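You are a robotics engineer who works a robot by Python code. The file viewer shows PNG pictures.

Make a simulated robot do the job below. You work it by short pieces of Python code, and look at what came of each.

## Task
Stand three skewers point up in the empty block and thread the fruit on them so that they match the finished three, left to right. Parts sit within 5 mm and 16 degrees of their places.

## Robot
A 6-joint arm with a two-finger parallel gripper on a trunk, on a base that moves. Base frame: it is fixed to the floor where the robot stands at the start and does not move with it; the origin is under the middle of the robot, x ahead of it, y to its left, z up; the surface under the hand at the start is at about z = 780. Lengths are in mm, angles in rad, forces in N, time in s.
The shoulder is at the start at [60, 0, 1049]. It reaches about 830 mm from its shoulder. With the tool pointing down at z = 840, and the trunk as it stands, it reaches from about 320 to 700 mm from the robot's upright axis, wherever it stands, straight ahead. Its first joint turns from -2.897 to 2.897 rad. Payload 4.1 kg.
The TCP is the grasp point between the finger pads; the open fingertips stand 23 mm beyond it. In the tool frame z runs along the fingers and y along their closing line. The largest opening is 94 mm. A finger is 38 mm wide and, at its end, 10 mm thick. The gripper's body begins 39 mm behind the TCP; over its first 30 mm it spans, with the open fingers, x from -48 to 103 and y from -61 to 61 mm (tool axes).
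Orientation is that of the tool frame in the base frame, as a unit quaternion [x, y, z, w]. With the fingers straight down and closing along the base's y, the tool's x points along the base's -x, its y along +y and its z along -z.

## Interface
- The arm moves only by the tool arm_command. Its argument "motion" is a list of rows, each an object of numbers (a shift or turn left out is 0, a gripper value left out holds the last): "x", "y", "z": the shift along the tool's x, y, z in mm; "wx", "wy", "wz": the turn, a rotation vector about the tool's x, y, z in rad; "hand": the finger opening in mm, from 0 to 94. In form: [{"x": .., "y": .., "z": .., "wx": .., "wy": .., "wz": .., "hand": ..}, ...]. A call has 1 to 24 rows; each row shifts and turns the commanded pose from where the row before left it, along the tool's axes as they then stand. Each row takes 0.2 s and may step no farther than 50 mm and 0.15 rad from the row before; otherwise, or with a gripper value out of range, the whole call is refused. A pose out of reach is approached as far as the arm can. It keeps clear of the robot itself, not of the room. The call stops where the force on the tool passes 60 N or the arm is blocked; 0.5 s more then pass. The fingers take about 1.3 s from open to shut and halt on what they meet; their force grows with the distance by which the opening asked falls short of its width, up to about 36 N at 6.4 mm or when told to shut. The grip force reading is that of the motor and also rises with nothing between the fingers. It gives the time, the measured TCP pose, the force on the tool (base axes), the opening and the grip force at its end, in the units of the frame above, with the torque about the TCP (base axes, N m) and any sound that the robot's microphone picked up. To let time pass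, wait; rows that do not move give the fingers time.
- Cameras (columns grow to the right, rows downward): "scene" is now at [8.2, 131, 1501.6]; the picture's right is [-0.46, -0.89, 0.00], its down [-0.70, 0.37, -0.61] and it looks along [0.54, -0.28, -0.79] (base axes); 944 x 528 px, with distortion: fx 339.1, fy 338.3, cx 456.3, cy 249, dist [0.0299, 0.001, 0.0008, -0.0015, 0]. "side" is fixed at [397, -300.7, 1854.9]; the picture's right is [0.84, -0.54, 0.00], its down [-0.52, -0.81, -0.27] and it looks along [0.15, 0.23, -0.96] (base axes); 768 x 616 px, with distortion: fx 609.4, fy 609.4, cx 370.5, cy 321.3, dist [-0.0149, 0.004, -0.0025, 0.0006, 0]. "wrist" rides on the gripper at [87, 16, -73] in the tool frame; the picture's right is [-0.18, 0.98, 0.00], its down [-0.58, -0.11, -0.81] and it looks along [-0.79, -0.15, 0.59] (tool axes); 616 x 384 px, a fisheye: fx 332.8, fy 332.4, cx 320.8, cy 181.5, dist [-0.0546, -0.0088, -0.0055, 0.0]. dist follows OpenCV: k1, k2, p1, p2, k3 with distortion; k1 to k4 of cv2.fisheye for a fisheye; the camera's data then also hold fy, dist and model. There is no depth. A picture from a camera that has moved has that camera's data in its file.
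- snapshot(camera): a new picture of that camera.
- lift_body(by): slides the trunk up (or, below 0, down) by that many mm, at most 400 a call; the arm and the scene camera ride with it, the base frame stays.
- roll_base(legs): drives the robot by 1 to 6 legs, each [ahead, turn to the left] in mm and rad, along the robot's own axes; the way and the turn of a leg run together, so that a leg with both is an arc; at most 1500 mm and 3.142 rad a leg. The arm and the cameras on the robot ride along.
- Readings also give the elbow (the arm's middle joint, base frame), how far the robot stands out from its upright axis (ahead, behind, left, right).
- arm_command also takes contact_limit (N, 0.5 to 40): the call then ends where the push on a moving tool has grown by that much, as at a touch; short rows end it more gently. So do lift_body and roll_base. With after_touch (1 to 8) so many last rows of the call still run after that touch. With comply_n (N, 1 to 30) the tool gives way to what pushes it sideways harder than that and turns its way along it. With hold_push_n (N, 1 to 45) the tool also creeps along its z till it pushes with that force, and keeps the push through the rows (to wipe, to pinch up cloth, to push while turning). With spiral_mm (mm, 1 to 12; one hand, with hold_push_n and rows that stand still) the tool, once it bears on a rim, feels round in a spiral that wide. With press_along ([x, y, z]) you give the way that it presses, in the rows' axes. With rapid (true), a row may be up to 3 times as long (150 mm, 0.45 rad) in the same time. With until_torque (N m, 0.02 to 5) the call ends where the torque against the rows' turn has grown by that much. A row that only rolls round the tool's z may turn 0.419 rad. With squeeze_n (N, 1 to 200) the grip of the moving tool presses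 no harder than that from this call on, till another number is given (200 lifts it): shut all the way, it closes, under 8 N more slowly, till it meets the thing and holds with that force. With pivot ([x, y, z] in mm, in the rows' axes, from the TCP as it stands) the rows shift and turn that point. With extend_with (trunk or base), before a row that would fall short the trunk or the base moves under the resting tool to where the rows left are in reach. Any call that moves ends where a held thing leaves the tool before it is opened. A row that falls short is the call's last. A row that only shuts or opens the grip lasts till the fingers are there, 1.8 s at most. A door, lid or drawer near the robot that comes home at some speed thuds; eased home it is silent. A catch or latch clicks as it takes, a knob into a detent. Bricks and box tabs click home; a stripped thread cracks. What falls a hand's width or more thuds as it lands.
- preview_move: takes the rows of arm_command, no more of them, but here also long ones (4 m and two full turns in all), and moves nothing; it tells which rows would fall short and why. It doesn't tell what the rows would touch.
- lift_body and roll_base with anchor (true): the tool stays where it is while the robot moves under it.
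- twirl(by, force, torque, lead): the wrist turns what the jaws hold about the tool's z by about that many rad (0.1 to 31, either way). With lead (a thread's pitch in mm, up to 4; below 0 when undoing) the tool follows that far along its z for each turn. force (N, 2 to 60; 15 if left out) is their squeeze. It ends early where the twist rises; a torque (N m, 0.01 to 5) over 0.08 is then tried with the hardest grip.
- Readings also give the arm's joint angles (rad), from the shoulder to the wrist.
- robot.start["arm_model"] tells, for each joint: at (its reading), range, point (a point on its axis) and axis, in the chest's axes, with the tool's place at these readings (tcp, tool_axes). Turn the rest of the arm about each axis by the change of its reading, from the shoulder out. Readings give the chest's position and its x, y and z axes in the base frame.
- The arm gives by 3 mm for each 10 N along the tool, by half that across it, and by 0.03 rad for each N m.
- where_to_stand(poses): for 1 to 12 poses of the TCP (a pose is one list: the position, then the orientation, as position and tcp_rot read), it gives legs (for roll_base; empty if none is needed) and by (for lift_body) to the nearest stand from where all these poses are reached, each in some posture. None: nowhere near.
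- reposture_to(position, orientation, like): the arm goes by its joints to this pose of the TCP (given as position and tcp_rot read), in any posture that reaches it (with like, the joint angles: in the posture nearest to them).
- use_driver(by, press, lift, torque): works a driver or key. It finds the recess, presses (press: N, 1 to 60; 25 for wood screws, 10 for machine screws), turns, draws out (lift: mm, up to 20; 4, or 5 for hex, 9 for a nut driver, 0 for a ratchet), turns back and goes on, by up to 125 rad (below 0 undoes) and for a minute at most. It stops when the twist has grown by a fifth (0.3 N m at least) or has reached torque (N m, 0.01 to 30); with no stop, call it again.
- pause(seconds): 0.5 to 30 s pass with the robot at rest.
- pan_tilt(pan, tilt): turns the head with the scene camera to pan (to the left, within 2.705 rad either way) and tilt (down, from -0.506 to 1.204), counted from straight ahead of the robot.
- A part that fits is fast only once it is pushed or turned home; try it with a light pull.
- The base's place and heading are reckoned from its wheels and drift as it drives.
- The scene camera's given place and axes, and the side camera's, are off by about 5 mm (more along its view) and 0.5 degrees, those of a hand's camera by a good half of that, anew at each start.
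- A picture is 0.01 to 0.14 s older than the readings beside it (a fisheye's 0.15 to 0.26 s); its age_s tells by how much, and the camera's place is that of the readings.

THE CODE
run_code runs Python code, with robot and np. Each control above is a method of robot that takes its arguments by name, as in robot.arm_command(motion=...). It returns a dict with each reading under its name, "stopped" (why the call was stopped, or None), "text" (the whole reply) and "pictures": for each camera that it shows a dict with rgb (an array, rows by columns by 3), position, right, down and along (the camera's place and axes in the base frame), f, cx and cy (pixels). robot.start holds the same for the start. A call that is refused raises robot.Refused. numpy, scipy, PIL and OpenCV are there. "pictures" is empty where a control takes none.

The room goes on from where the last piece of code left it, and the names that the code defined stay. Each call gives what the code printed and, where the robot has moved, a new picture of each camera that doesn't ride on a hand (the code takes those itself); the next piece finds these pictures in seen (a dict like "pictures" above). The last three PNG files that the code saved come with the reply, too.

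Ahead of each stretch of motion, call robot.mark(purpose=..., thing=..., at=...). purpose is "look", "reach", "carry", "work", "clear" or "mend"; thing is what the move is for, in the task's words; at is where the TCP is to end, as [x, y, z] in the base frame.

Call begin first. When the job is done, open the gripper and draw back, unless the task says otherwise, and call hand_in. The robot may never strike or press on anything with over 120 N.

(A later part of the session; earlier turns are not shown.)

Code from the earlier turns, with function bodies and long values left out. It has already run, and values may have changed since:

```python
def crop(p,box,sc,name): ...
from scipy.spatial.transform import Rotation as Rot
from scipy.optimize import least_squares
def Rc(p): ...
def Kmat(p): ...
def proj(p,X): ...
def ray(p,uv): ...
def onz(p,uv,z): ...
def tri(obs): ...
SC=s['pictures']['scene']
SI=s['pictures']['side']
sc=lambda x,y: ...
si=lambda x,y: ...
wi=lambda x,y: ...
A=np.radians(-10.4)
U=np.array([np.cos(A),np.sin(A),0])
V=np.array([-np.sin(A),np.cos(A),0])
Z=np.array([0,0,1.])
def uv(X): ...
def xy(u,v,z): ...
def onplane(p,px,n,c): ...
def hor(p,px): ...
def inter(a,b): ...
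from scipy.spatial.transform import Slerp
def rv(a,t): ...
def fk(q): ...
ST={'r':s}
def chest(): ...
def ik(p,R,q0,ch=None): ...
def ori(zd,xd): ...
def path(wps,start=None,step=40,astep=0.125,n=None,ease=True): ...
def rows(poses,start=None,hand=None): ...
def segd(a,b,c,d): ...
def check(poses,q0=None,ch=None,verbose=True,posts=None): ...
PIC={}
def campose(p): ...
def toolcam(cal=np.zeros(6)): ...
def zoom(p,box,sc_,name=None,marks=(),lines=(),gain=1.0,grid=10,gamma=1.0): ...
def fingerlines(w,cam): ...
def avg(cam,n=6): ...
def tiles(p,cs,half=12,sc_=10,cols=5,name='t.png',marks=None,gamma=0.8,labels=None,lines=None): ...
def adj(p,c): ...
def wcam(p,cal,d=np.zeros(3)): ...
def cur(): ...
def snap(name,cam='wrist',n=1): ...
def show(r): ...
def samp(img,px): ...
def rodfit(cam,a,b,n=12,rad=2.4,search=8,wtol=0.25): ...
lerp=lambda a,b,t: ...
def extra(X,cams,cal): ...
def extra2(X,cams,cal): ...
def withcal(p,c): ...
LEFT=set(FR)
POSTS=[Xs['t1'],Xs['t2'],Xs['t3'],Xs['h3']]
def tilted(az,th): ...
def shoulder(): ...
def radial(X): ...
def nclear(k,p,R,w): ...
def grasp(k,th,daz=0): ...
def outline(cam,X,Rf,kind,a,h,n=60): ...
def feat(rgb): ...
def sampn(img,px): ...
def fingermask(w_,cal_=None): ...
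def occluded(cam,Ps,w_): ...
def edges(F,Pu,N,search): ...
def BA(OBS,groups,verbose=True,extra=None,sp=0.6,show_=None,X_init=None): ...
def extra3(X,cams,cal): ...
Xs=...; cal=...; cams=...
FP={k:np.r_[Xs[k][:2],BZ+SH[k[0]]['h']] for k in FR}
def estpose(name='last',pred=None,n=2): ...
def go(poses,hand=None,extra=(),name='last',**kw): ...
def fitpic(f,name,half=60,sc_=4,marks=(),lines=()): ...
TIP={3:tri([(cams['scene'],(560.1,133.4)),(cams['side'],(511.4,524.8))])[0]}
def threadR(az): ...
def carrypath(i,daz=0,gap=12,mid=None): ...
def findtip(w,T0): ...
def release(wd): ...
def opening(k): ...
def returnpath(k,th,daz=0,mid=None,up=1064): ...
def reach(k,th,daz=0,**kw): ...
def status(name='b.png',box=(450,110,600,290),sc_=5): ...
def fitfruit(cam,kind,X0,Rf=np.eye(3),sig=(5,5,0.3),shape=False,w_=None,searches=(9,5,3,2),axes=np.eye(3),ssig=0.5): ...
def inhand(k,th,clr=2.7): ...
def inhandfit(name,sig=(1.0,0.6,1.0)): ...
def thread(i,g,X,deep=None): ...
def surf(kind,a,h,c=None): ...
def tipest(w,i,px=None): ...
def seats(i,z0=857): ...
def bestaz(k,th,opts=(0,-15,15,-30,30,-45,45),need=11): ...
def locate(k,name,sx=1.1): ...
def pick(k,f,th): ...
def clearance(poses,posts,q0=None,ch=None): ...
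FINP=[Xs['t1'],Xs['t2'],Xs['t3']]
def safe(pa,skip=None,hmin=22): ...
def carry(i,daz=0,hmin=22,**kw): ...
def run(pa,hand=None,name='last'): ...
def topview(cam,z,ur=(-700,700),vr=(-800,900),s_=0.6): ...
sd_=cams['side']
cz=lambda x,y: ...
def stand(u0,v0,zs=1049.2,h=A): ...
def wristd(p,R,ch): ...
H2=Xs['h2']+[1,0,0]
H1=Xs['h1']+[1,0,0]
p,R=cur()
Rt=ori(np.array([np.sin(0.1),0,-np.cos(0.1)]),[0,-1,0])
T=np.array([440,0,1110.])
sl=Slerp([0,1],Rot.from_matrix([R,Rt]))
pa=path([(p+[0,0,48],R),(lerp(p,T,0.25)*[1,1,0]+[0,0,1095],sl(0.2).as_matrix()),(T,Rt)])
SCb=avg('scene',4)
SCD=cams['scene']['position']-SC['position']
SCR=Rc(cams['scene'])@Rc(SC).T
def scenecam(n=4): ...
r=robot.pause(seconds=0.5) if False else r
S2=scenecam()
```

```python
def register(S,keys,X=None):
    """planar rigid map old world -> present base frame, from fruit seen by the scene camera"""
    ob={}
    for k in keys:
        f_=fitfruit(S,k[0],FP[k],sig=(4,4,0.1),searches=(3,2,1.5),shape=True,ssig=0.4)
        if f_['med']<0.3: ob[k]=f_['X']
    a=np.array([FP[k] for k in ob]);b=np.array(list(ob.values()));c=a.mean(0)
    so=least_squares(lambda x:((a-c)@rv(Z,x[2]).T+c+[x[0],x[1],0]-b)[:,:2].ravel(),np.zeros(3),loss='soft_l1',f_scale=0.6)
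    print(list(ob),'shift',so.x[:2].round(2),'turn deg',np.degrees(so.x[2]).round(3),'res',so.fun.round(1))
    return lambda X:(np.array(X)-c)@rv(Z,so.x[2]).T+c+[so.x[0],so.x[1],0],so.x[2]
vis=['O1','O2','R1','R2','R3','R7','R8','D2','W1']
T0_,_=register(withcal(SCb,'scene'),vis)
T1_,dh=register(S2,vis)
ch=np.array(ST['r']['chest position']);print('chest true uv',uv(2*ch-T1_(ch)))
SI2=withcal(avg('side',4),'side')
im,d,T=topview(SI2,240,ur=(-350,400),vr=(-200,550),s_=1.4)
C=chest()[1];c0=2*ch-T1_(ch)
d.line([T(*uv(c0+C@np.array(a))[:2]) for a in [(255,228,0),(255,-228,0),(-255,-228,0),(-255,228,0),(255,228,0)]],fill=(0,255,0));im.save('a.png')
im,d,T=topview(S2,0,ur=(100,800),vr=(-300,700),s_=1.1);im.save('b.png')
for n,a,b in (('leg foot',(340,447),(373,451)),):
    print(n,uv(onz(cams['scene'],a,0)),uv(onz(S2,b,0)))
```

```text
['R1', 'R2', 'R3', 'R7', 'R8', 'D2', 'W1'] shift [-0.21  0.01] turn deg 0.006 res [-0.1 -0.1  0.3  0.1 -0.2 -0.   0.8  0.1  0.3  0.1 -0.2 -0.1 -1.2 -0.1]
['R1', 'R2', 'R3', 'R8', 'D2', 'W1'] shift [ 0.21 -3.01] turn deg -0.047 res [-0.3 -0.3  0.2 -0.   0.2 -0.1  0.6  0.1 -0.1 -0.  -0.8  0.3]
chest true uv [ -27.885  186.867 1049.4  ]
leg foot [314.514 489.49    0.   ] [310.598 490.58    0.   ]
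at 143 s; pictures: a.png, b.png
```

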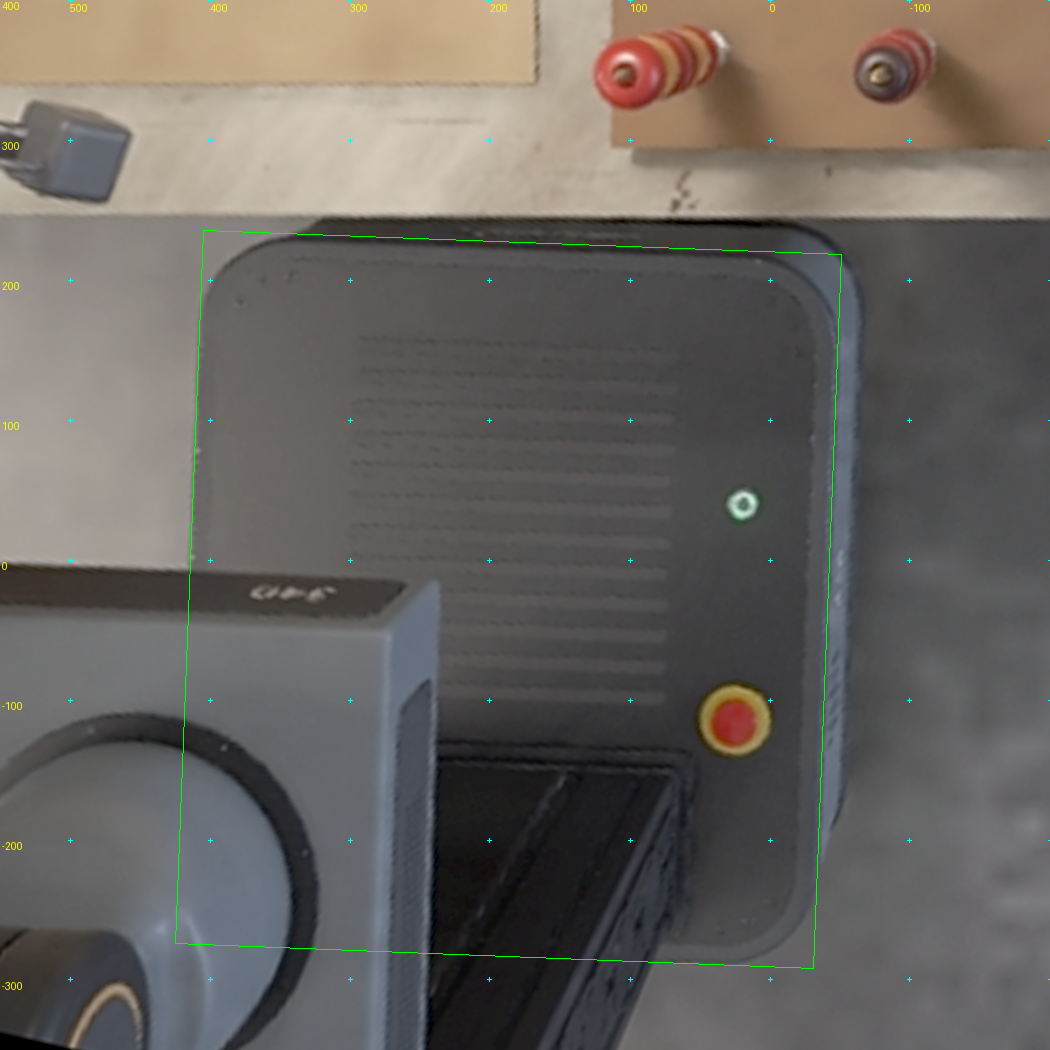

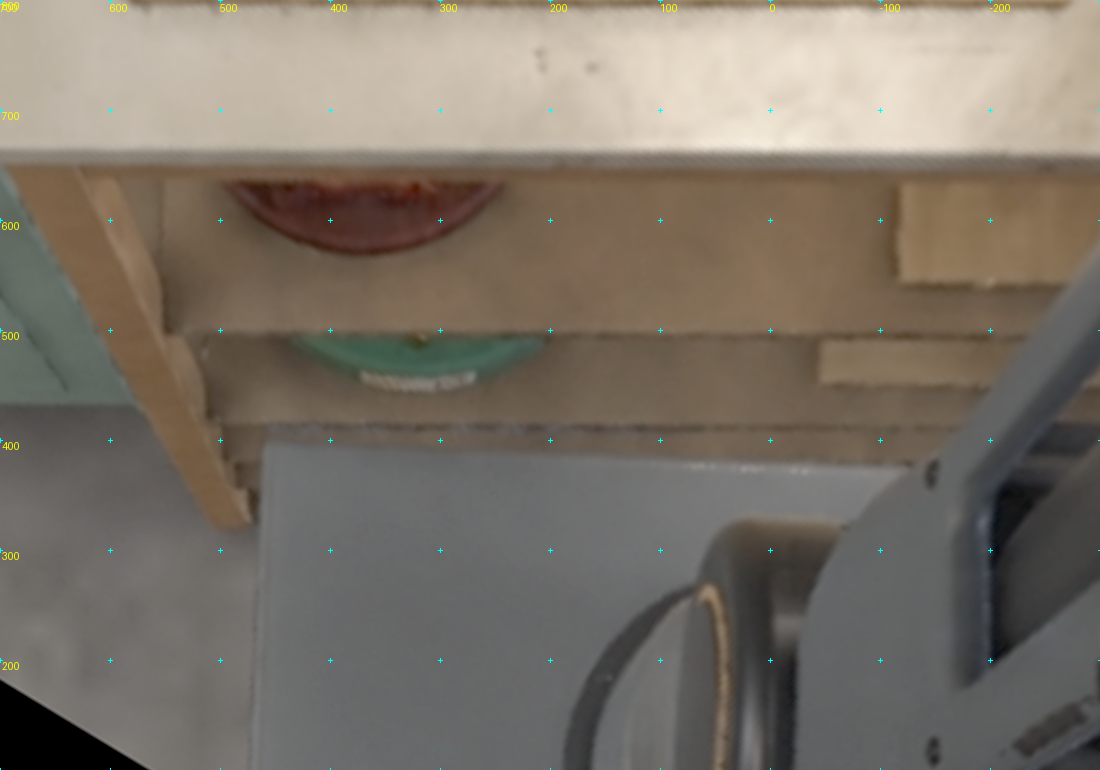

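```python
r=robot.roll_base(legs=[[70,0.04]]);ST['r']=r;print(r['text'])
r=robot.pause(seconds=0.5);ST['r']=r;print(r['chest position'],r['chest axes'],r['robot x, y, heading'])
def chest():
    r=ST['r'];a=np.array(r['chest axes']);return np.array(r['chest position']),rv(Z,np.arctan2(a[1,0]-a[0,1],a[0,0]+a[1,1]))
print('heading from axes',Rot.from_matrix(chest()[1]).as_rotvec())
S3=scenecam(6)
T2_,dh=register(S3,vis+['W2'])
ch=np.array(ST['r']['chest position']);print('chest true uv',uv(2*ch-T2_(ch)))
estpose('trav2');print(cur()[0])
w=wcam(PIC['trav2'],cal)
zoom(w,(0,0,616,250),2,'a.png',marks=proj(w,[T2_(FP[k]) for k in LEFT]),grid=20)
zoom(S3,(200,120,560,400),3,'b.png',marks=proj(S3,[T2_(FP[k]) for k in LEFT]),grid=20)
```

```text
t: 144.0
position: [508.4, 94.7, 1111.3]
tcp_rot: [-0.64, 0.767, -0.04, 0.032]
force: [-0.2, 0.1, -0.7]
moment: [0.02, -0.05, 0.0]
grip_width: 29.6
grasp_force: 0.1
joint angles: [-0.002, -0.014, 0.0, 1.915, -0.002, 1.14, -1.569]
elbow: [166.5, 154.8, 1360.8]
trunk travel left (down, up): [-479.0, 111.0]
robot x, y, heading: [78.0, 169.9, -0.181]
stands out: [483.0, 263.0, 268.0, 268.0]
chest position: [75.8, 172.9, 1049.2]
chest axes: [[0.9838, -0.1795, 0.0008], [0.1795, 0.9838, -0.0001], [-0.0008, 0.0003, 1.0]]
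head pan, tilt: [-0.48, 0.916]
[75.8, 172.1, 1049.9] [[0.9836, -0.1804, -0.0001], [0.1804, 0.9836, 0.0], [0.0001, 0.0, 1.0]] [78.0, 169.9, -0.183]
heading from axes [0.    0.    0.181]
['O2', 'R1', 'R2', 'R3', 'D2', 'W2'] shift [ 0.27 -1.76] turn deg -0.279 res [-0.  -0.2 -0.   0.2  0.4  0.1  0.2  0.1  0.1 -0.6 -1.1  0.1]
chest true uv [  43.515  182.169 1049.9  ]
[ 508.803  134.051 1110.411]
at 144 s; pictures: scene, side, a.png, b.png
```

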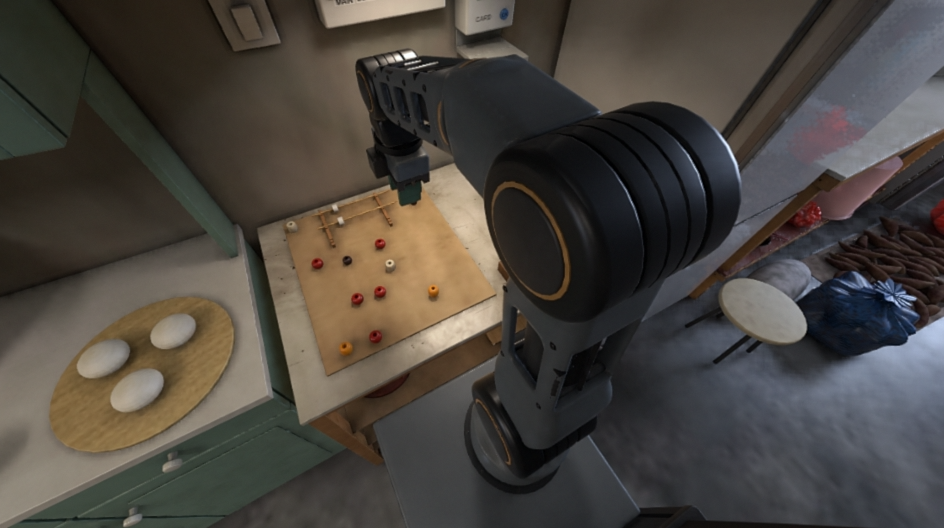

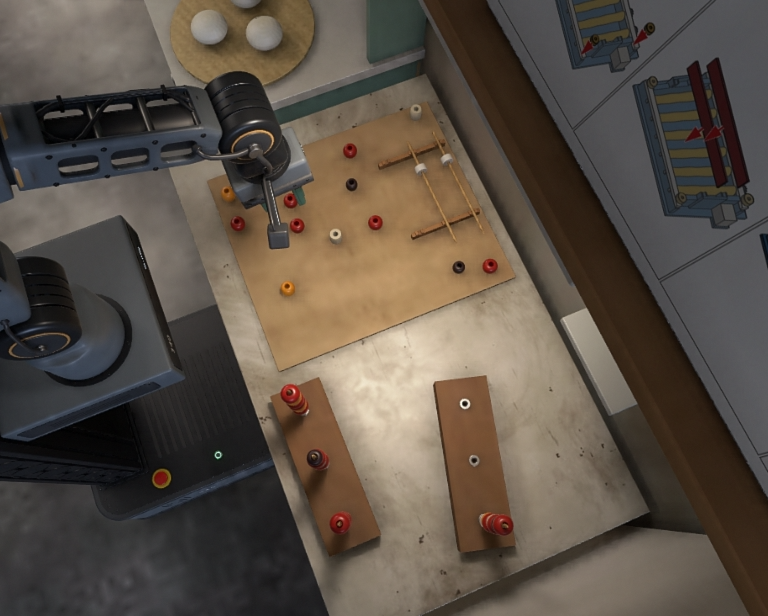

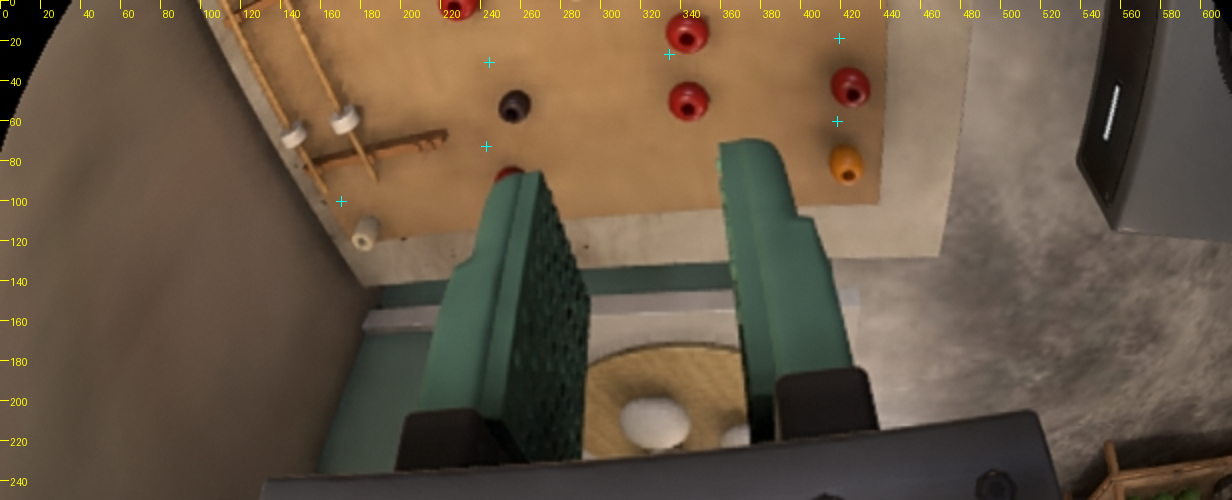

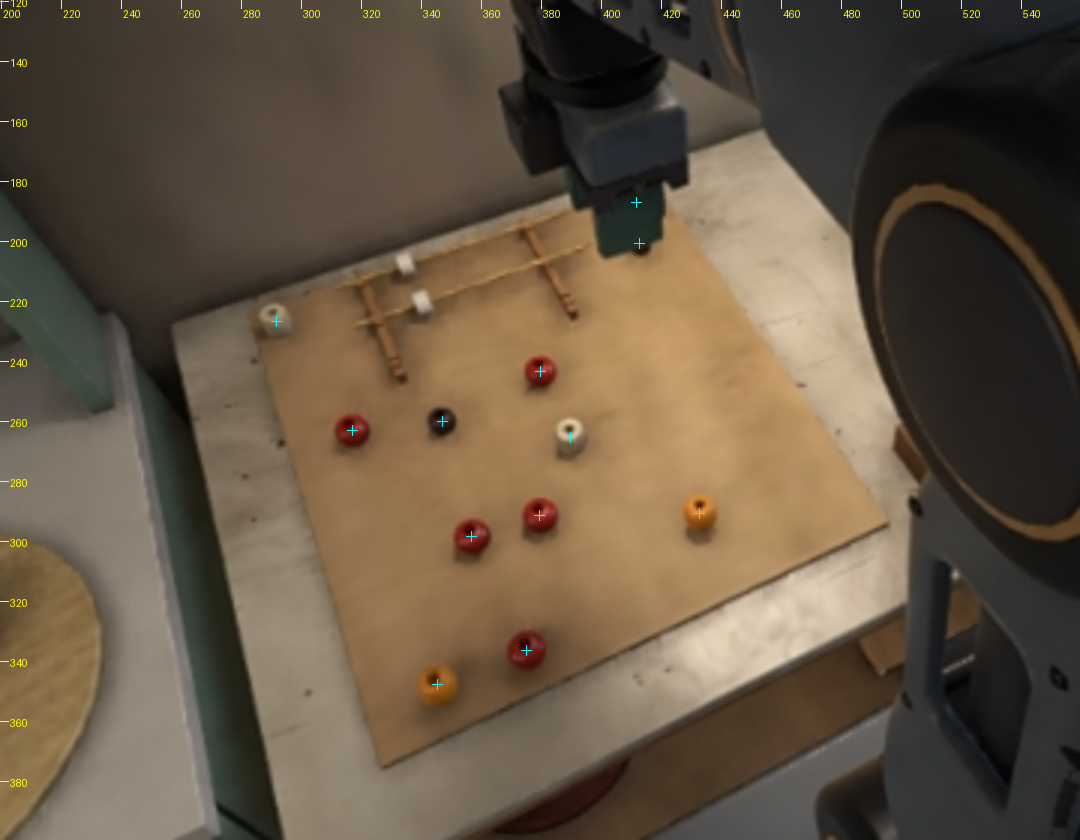

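```python
def chest():
    r=ST['r'];a=np.array(r['chest axes']);return np.array(r['chest position']),rv(Z,np.arctan2(a[0,1]-a[1,0],a[0,0]+a[1,1]))
S3=scenecam(6)
T2_,dh=register(S3,vis+['W2'])
estpose('trav2');print(cur()[0],ST['r']['position'],PIC['trav2']['tcp_cam'])
w=wcam(PIC['trav2'],cal)
wk=['O1','R1','R2','R3','D2','W2']
T3_,dh3=register(w,wk)
for k in ('O1','D2','W2','R9'): print(k,(T2_(FP[k])-FP[k]).round(1),(T3_(FP[k])-FP[k]).round(1))
print('h2',(T2_(Xs['h2'])-Xs['h2']).round(1),(T3_(Xs['h2'])-Xs['h2']).round(1))
zoom(w,(80,0,480,160),3,'a.png',marks=proj(w,[T2_(FP[k]) for k in LEFT]+[T2_(Xs['col2']),T2_(Xs['col3'])]),grid=20)
```

```text
['R1', 'R2', 'R3', 'R8', 'D2', 'W2'] shift [-0.13 -2.91] turn deg -0.242 res [-0.2  0.2  0.3  0.1  0.1  0.1  0.6 -0.1 -0.1 -0.6 -1.4  0.3]
[ 508.797   92.922 1110.411] [509.2, 93.0, 1110.9] [ 508.759   92.986 1109.447]
['O1', 'R1', 'R2', 'R3', 'D2', 'W2'] shift [ 1.   -4.14] turn deg 0.059 res [-0.1  0.7  0.  -0.2  0.3 -0.   0.2 -0.3  0.1  0.3 -1.5 -0.2]
O1 [ 0.2 -2.2  0. ] [ 0.9 -4.3  0. ]
D2 [-0.3 -3.1  0. ] [ 1.  -4.1  0. ]
W2 [ 0.  -3.9  0. ] [ 1.  -3.9  0. ]
R9 [-1.5 -3.6  0. ] [ 1.3 -3.9  0. ]
h2 [-2.6 -2.6  0. ] [ 1.6 -4.2  0. ]
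at 144 s; pictures: a.png
```

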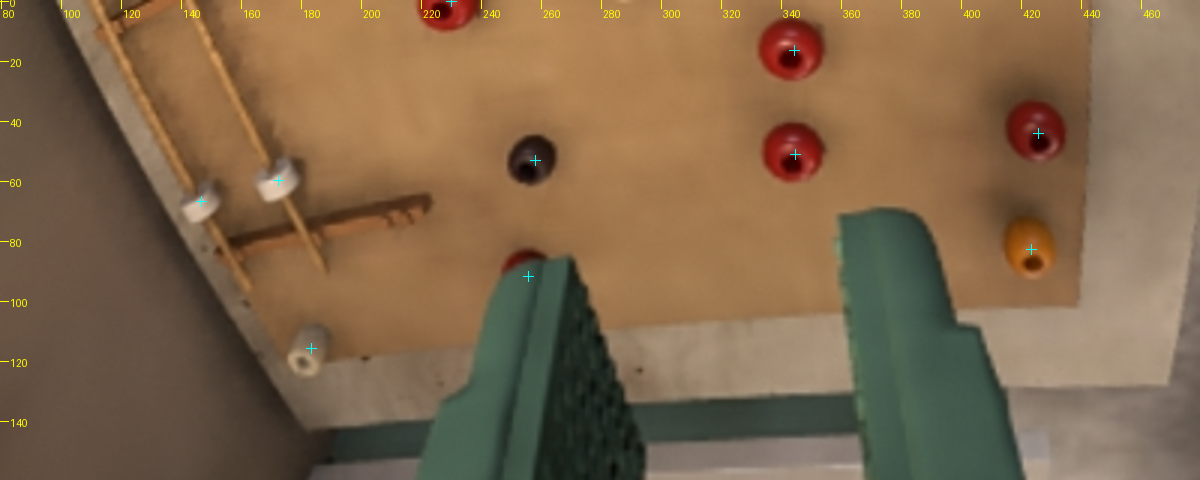

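```python
def remap(shift,ang,c):
    global U,V,A,FINP,POSTS
    Rr=rv(Z,ang);f_=lambda X:Rr@(np.array(X)-c)+c+shift
    for D_ in (Xs,FP,TIP):
        for k in D_: D_[k]=f_(D_[k])
    q=dict(cams['side']);q['position']=f_(q['position'])
    for a in ('right','down','along'): q[a]=Rr@q[a]
    cams['side']=q;A+=ang;U=Rr@U;V=Rr@V
    FINP=[Xs['t1'],Xs['t2'],Xs['t3']];POSTS=FINP+[Xs['h3']]
XS_OLD={k:v.copy() for k,v in Xs.items()};SIDE_OLD=dict(cams['side'])
remap(np.array([0.45,-3.55,0]),np.radians(-0.1),np.array([620,230,0.]))
SI3=withcal(avg('side',6),'side')
def darkspot(cam,px,r0=3.6):
    g=cam['rgb'].astype(float).mean(2);px=np.array(px,float)
    for _ in range(5):
        x,y=np.meshgrid(np.arange(int(px[0])-6,int(px[0])+8),np.arange(int(px[1])-6,int(px[1])+8));m=np.hypot(x-px[0],y-px[1])<r0;v=g[y,x]
        wt=np.clip(np.percentile(v[m],60)-v,0,None)*m;px=np.array([(wt*x).sum(),(wt*y).sum()])/wt.sum()
    return px
for k in ('h1','h2'):
    a=darkspot(SI,proj(SI3,Xs[k]));b=darkspot(SI3,proj(SI3,Xs[k]));d=onz(SI3,b,816.5)-onz(SI3,a,816.5);print(k,a,b,proj(SI3,Xs[k]),'moved',d.round(1));Xs[k]=Xs[k]+d
Xs['p3']=Xs['p2']+Xs['col3']-Xs['col2'];Xs['b3']=Xs['b2']+Xs['col3']-Xs['col2']
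for k in ('b2','col2','p2','col3','h1','h2'): print(k,uv(Xs[k]).round(1))
print('shoulder',uv(shoulder()))
def skgrasp(k,phi,zt,L=114):
    e=Xs['p%d'%k]-Xs['b%d'%k];e[2]=0;e/=np.linalg.norm(e);n=np.cross(Z,e)
    R=ori(np.sin(phi)*n-np.cos(phi)*Z,e);S=Xs['col%d'%k]+(L-65.3)*e;return S-zt*R[:,2],R
G,Rg=skgrasp(2,np.radians(11),14.5)
p,R=cur()
pa=path([(G-95*Rg[:,2]-10*U,Rg),(G-26*Rg[:,2],Rg)]);check(pa+[(G,Rg)],posts=POSTS,verbose=False);safe(pa)
robot.mark(purpose='reach',thing='second skewer',at=[float(a) for a in G])
r=run(pa,hand={3:19},name='s2a')
def skshow(name,ks,f='a.png'):
    w=wcam(PIC[name],cal)
    zoom(w,(130,0,480,230),4,f,lines=[proj(w,np.linspace(Xs['b%d'%k],Xs['p%d'%k],40)) for k in ks],marks=[proj(w,Xs['col%d'%k]) for k in ks],gamma=0.6,grid=20);return w
w=skshow('s2a',(2,3))
for k in (2,3):
    o=rodfit(w,lerp(Xs['b%d'%k],Xs['p%d'%k],0.45),lerp(Xs['b%d'%k],Xs['p%d'%k],0.66),n=12,search=6,wtol=0.12);print(k,np.round([a[1] for a in o],1),np.round([a[2] for a in o],1))
for k in ('b2','col2','p2'): print(k,w['R'].T@(Xs[k]-w['tcp']))
```

```text
h1 [464.188 403.058] [464.353 403.252] [464.331 403.268] moved [ 0.  -0.4  0. ]
h2 [473.032 459.768] [473.768 460.001] [473.078 460.029] moved [ 0.8 -1.   0. ]
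b2 [767.7 362.6 802. ]
col2 [767.4 297.3 802. ]
p2 [766.7 133.6 802. ]
col3 [822.3 297.  802. ]
h1 [ 651.3 -148.5  816.5]
h2 [ 625.7 -240.6  816.5]
shoulder [ 103.168  183.144 1049.9  ]
n 14 max e 0.0 min lim 0.67 max dq 0.11 link 275 hand 186 q end [-0.1   1.3   0.    0.71 -0.03  0.94 -1.45]
clear: link 281 hand 203 ik 0.0
t 147.5 stop None F [-0.7, 0.0, 0.5] M [0.05, -0.03, -0.02] w 20.8 gf 0.0 q [-0.105, 1.213, 0.0, 0.789, -0.024, 0.951, -1.447]
   mean force [0.16, 0.02, -0.4]
   pose [791.9 107.2 842.6] uv [759.1 249.7 842.6] meas-pred [-0.2  1.6  1.3] [-0.01  0.09 -0.11]
2 [4.4 5.3 4.3 3.9 4.3 3.6 3.7 5.2 5.5 4.  4.3 5.6] [2.5 2.3 2.3 2.1 2.1 2.3 2.2 2.1 2.1 2.3 2.3 2.1]
3 [-5.4 -5.6 -5.9 -5.9 -6.  -6.   3.5  3.6  3.6  3.6  3.6  3.7] [2.3 2.2 2.2 2.2 2.2 2.2 2.2 2.3 2.3 2.3 2.3 2.2]
b2 [-112.918   -0.023   41.341]
col2 [-47.692  -0.164  41.397]
p2 [116.085  -0.453  41.524]
at 148 s; pictures: scene, side, a.png
```

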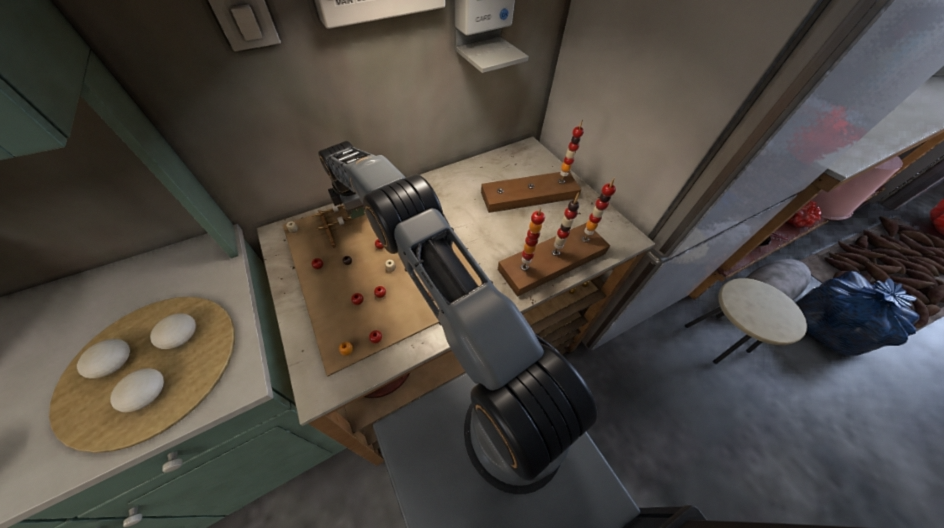

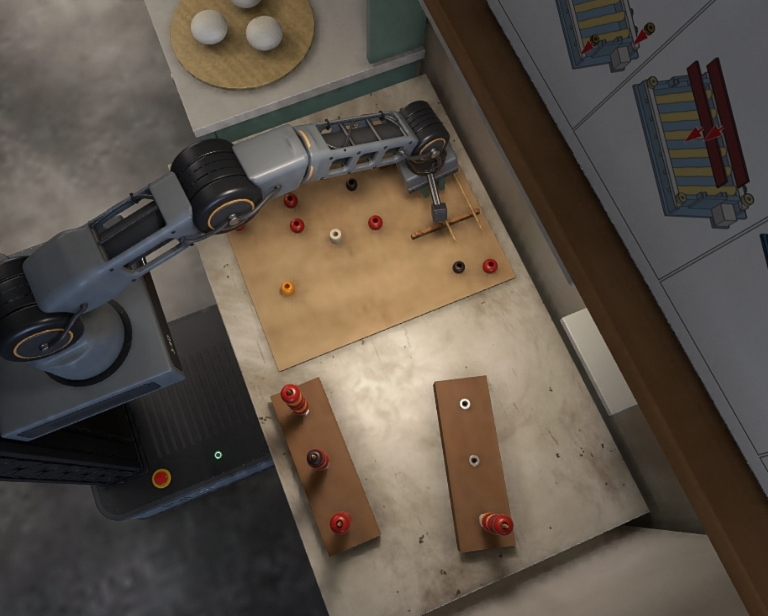

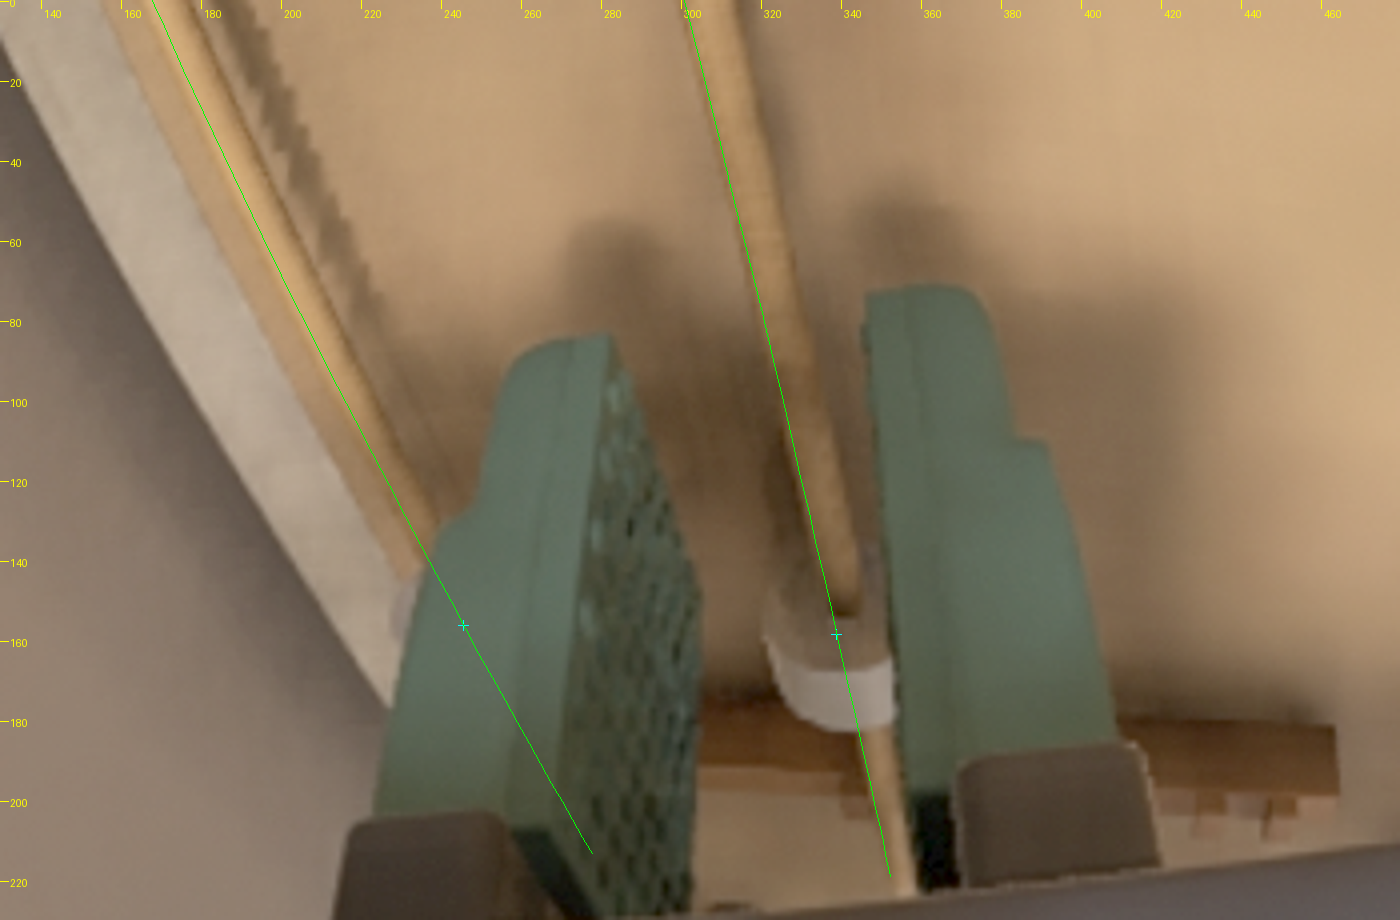

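```python
p,R=cur()
pa=[(p+R@[0,1.2,7],R),(p+R@[0,1.4,17],R),(p+R@[0,1.4,24],R),(p+R@[0,1.4,26.9],R)]
r=go(pa,extra=[{},{'hand':0}],squeeze_n=200,name='s2b')
w=wcam(PIC['s2b'],cal);t=dict(toolcam(cal));t['rgb']=w['rgb']
print([(a[0].round(1).tolist(),round(float(a[2]),2)) for a in rodfit(t,(24,0,16),(52,0,16),n=8,search=5)])
for k in ('b2','col2','p2'): print(k,w['R'].T@(Xs[k]-w['tcp']))
w=skshow('s2b',(2,3))
```

```text
t 149.1 stop None F [-0.1, -0.3, 1.4] M [-0.04, 0.0, 0.06] w 3.4 gf 35.6 q [-0.103, 1.292, 0.0, 0.717, -0.024, 0.944, -1.452]
   mean force [-0.23, 0.01, 0.18]
   pose [795.5 106.1 816.3] uv [762.8 249.3 816.3] meas-pred [-0.2 -0.5  0.6] [0.03 0.2  0.03]
[([308.0, 78.0], 2.52), ([305.9, 68.0], 2.28), ([303.5, 57.7], 2.28), ([300.6, 47.2], 2.28), ([297.5, 36.2], 2.28), ([294.4, 25.0], 2.28), ([291.1, 13.4], 2.28)]
b2 [-113.279   -1.616   14.908]
col2 [-48.053  -1.632  14.929]
p2 [115.724  -1.607  14.967]
at 149 s; pictures: scene, side, a.png
```

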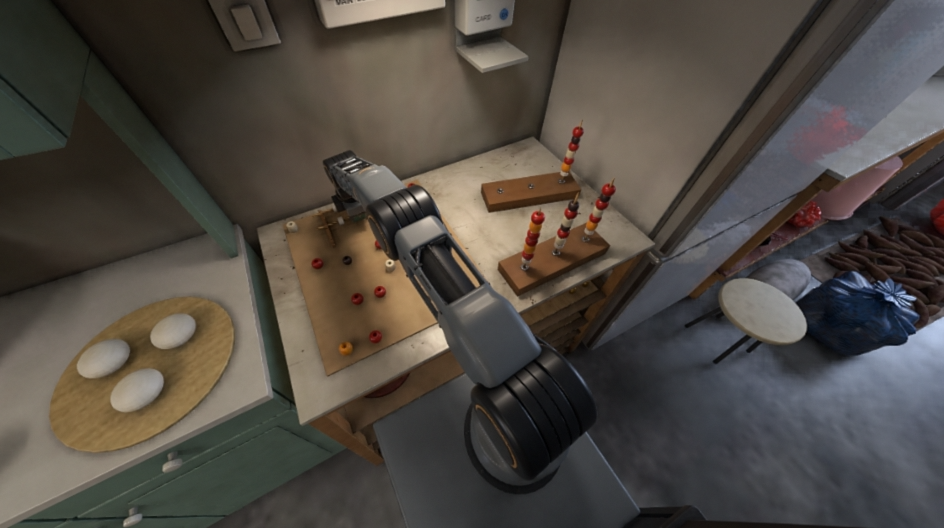

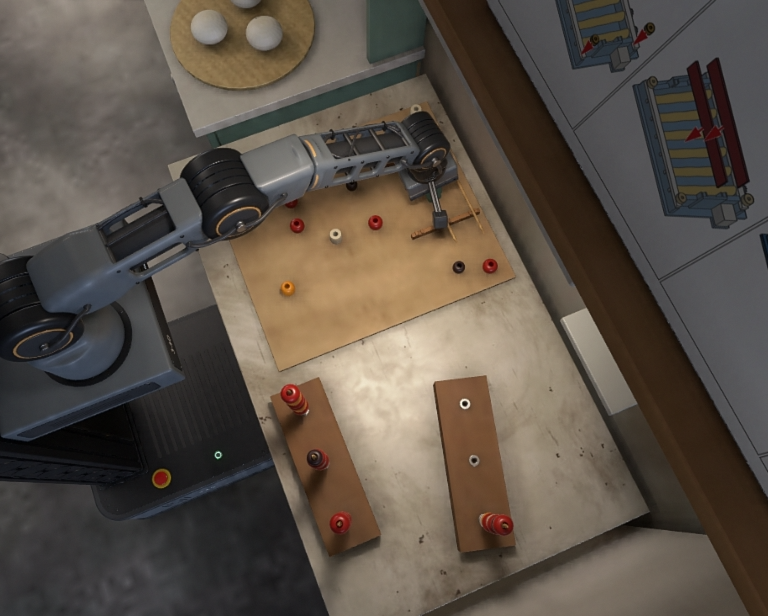

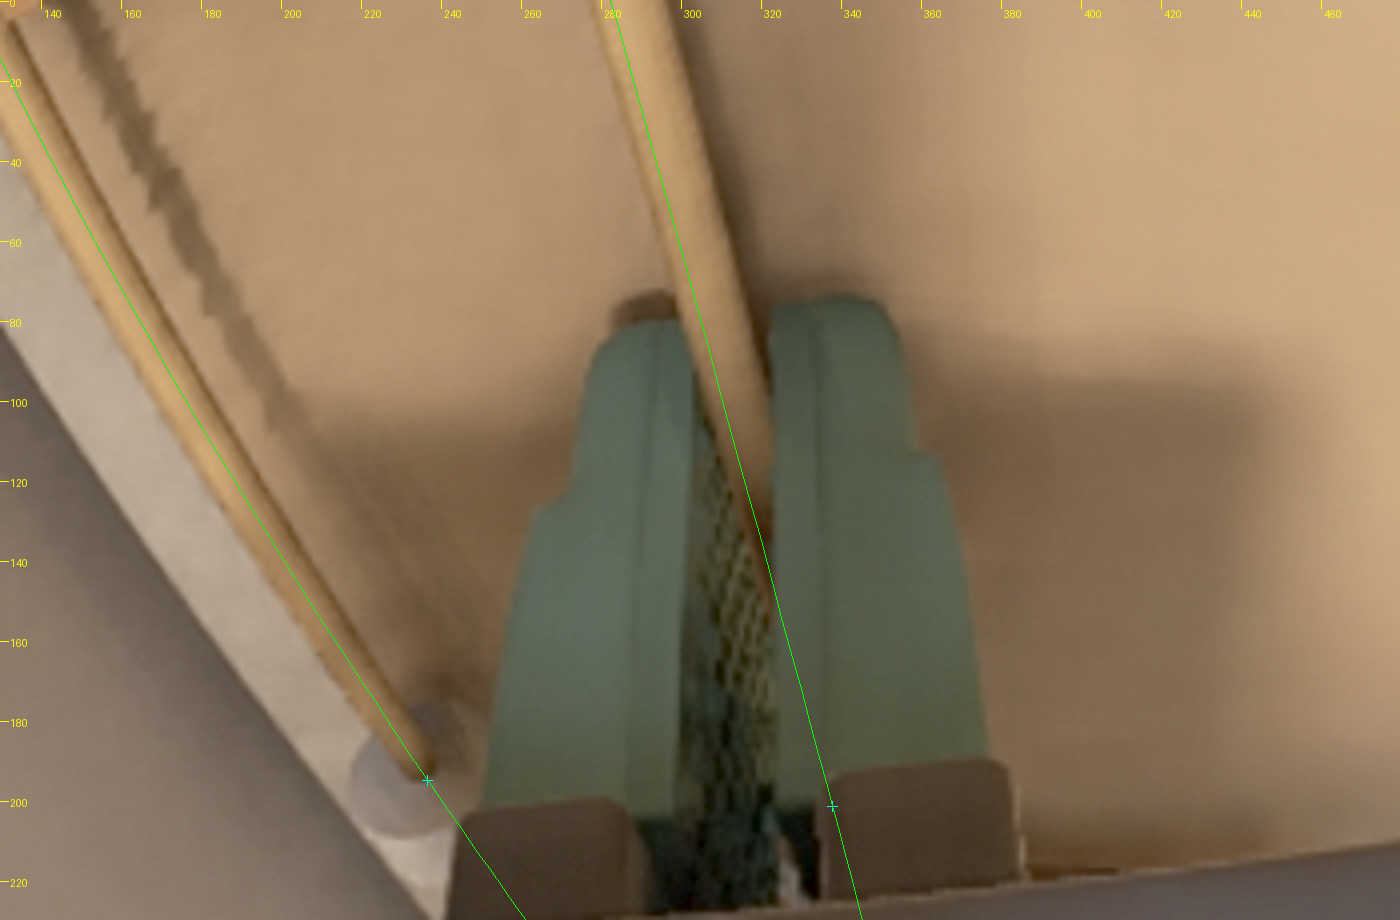

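```python
p,R=cur()
Rp=ori(-V,Z)
Rm=Slerp([0,1],Rot.from_matrix([R,Rp]))(0.55).as_matrix()
pa=path([(p+[0,0,12]-35*R[:,2],R),(xy(715,120,945),Rm),(xy(672,-90,962),Rp)])
BL=np.array([-113.6,-0.1,14.0]);H=Xs['h2']-Rp@BL
q=check(pa,posts=POSTS,verbose=False);safe(pa)
pb=path([(H+25*V+7*U+[0,0,25],Rp),(H+[0,0,6],Rp),(H-[0,0,31],Rp)],start=pa[-1]);check(pb,q,posts=POSTS,verbose=False)
print('blunt end z',[round((q_+S@BL)[2]) for q_,S in pa])
robot.mark(purpose='carry',thing='second skewer to the middle socket',at=[float(a) for a in H-[0,0,31]])
r=run(pa,name='s2c')
w=wcam(PIC['s2c'],cal);t['rgb']=w['rgb']
print([(a[0].round(1).tolist(),round(float(a[2]),2)) for a in rodfit(t,(24,0,16),(52,0,16),n=8,search=5)])
zoom(w,(260,0,480,230),5,'a.png',marks=proj(w,[Xs['h2'],Xs['h1'],TIP[3]-[0,0,34]]),gamma=0.8,grid=20)
p,R=w['tcp'],w['R'];SIf=withcal(avg('side',4),'side');SCf=scenecam()
def heldmarks(cam,p,R,zt):
    return [proj(cam,p+R@np.array(a)) for a in [(120.5,0,zt),(19,0,zt),(19,0,23),(-113.6,0,zt),(-48.3,0,zt)]]
m=heldmarks(SIf,p,R,14);x,y=np.mean(m,0).astype(int);zoom(SIf,(x-35,y-35,x+35,y+30),12,'b.png',marks=m,gamma=0.7)
m=heldmarks(SCf,p,R,14);x,y=np.mean(m,0).astype(int);zoom(SCf,(x-35,y-50,x+35,y+50),10,'c.png',marks=m,gamma=0.7)
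```

```text
n 17 max e 0.0 min lim 0.56 max dq 0.13 link 216 hand 218 q end [ 0.17  1.12  0.    1.15 -1.68  1.44 -0.86]
clear: link 216 hand 214 ik 0.0
n 7 max e 0.0 min lim 0.58 max dq 0.07 link 114 hand 82 q end [ 0.42  1.26  0.    1.1  -1.88  1.28 -0.74]
blunt end z [815, 843, 853, 857, 858, 858, 857, 854, 852, 849, 847, 846, 845, 846, 847, 848, 848]
t 153.2 stop None F [0.2, -0.8, -1.0] M [0.0, -0.01, 0.02] w 3.5 gf 36.2 q [0.169, 1.115, 0.0, 1.164, -1.681, 1.442, -0.855]
   mean force [0.03, -0.41, -0.17]
   pose [ 643.3 -211.   962. ] uv [671.  -90.2 962. ] meas-pred [-1.5 -0.   0. ] [ 0.15 -0.01  0.05]
[([308.2, 78.0], 2.52), ([305.4, 68.2], 2.52), ([302.6, 58.0], 2.52), ([299.9, 47.4], 2.52), ([296.9, 36.4], 2.52), ([293.8, 25.1], 2.52), ([290.6, 13.6], 2.52)]
at 153 s; pictures: scene, side, a.png, b.png, c.png
```

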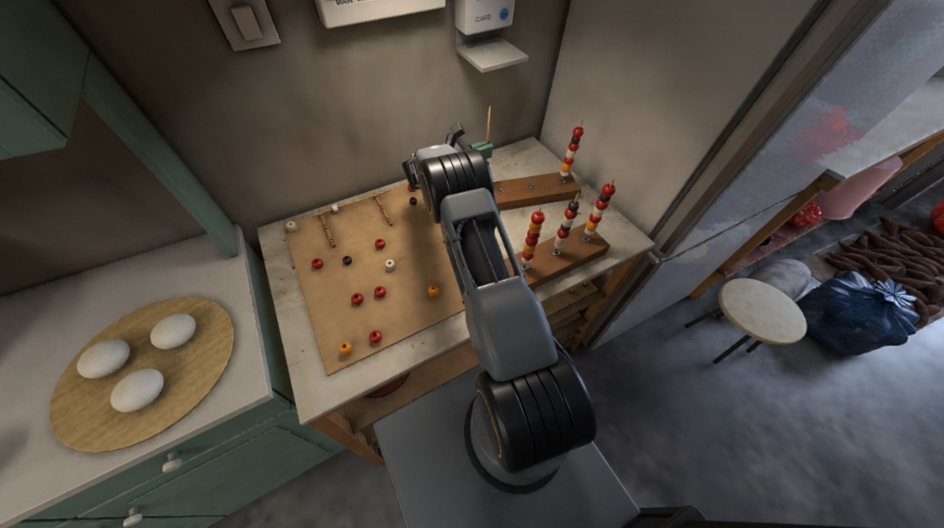

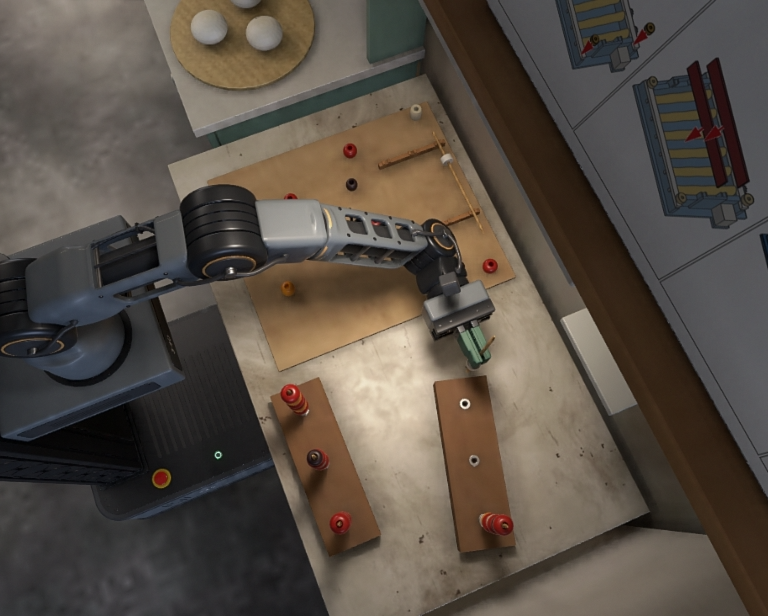

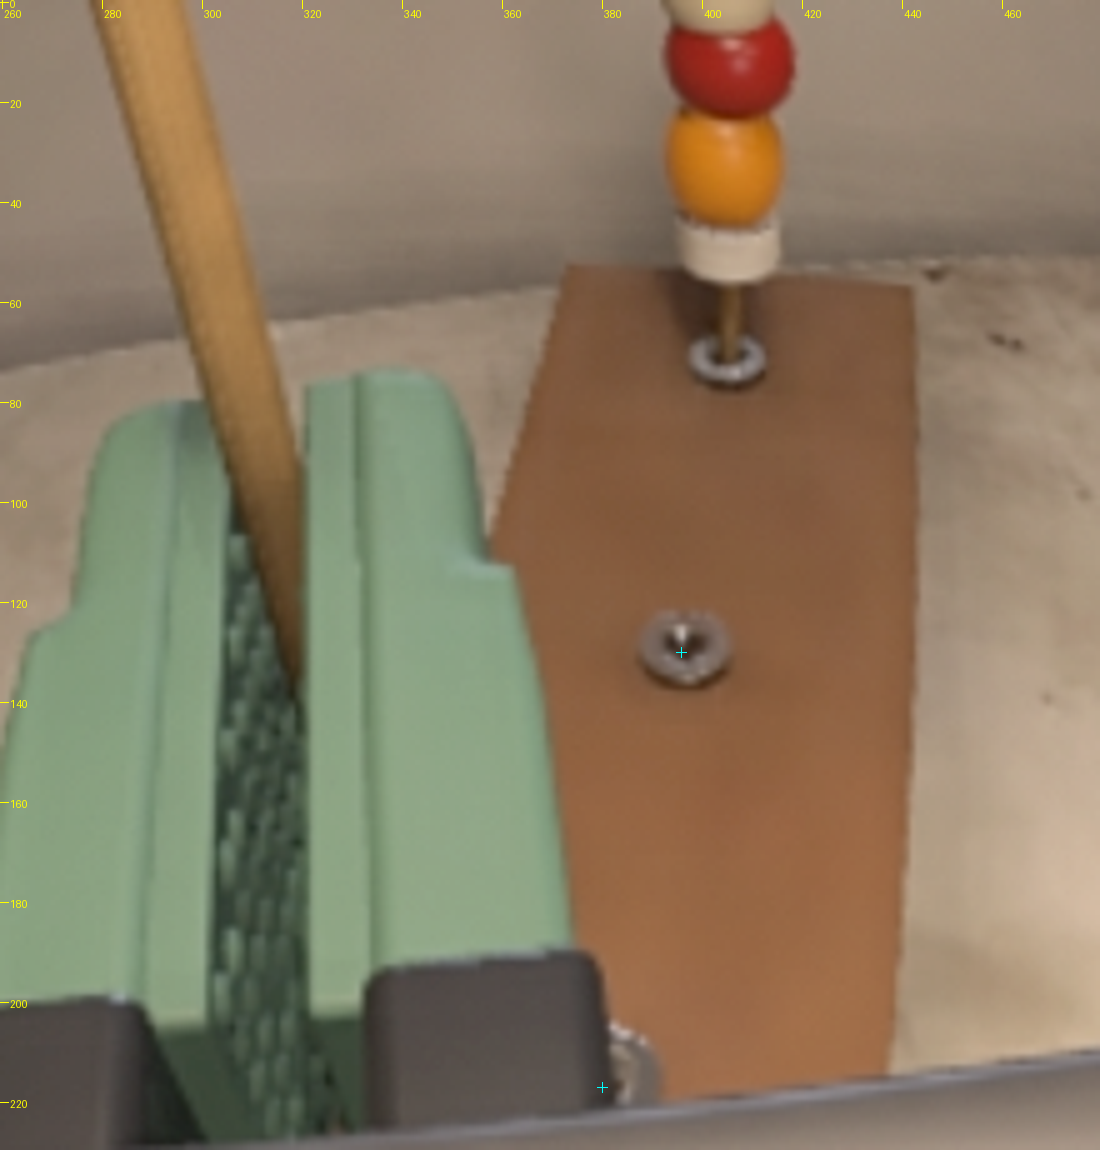

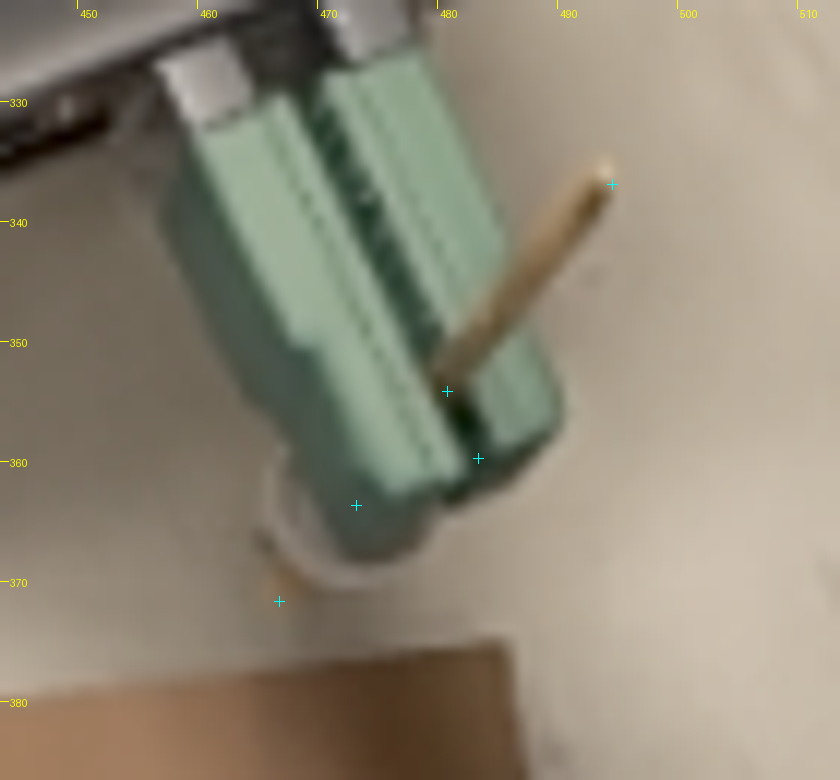

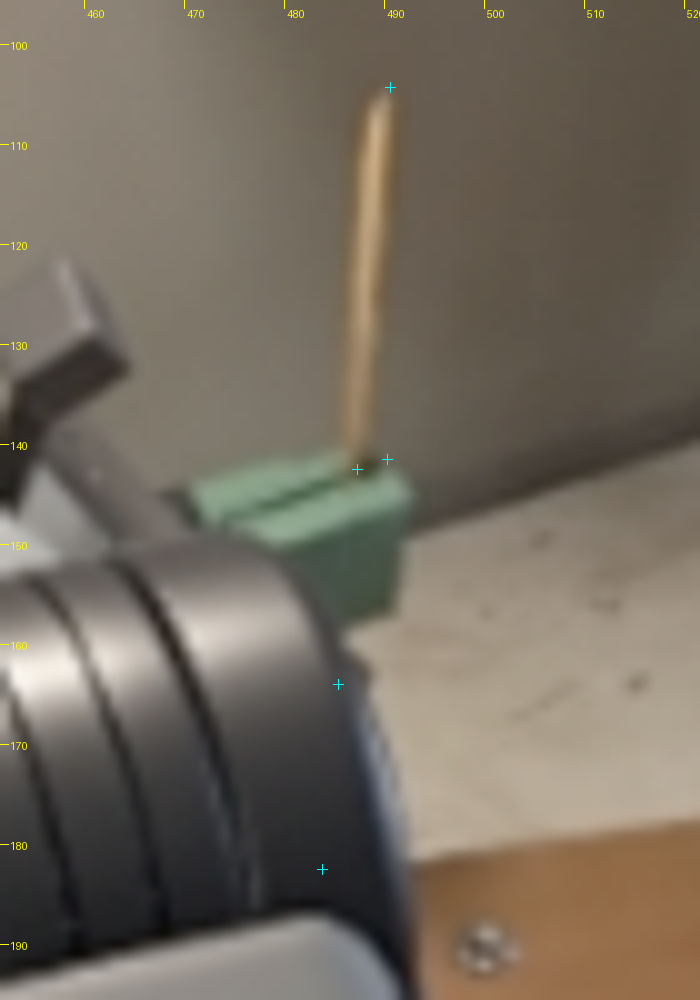

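```python
hw=onz(w,(396.6,128.5),816.7);print('socket by wrist',(hw-Xs['h2']).round(1))
HS=lerp(Xs['h2'],hw,0.55);BL=np.array([-113.6,-0.1,14.3]);ax=np.array([1,0,-0.007])
Rq=Rot.align_vectors([Z],[Rp@ax])[0].as_matrix()@Rp
H=HS-Rq@BL
pa=path([(H+25*V+7*U+[0,0,23],Rq),(H+[0,0,6],Rq)],step=32)
r=run(pa,name='s2d')
w=wcam(PIC['s2d'],cal);p,R=w['tcp'],w['R'];SIf=withcal(avg('side',4),'side');SCf=scenecam()
print('blunt-socket',(p+R@BL-HS).round(1))
def heldmarks(cam,p,R,b=BL,ax=ax):
    return [proj(cam,p+R@(b+L_*ax)) for L_ in (234,132.6,65,0)]+[proj(cam,p+R@[19,0,23])]
m=heldmarks(SIf,p,R)+[proj(SIf,Xs['h2'])];x,y=np.mean(m,0).astype(int);zoom(SIf,(x-30,y-25,x+35,y+25),14,'b.png',marks=m,gamma=0.6)
m=heldmarks(SCf,p,R)+[proj(SCf,Xs['h2'])];x,y=np.mean(m,0).astype(int);zoom(SCf,(x-30,y-50,x+30,y+40),11,'c.png',marks=m,gamma=0.7)
```

```text
socket by wrist [-1.3 -1.8  0.2]
t 155.8 stop None F [0.0, -0.1, -0.8] M [0.0, 0.05, 0.03] w 3.5 gf 36.1 q [0.421, 1.164, 0.0, 1.152, -1.859, 1.26, -0.778]
   mean force [0.16, -0.22, 0.1]
   pose [ 574.  -337.7  935.6] uv [ 625.9 -227.5  935.6] meas-pred [ 1.3  0.7 -1. ] [ 0.09 -0.24  0.02]
blunt-socket [1.4 0.7 5.2]
at 156 s; pictures: scene, side, b.png, c.png
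```

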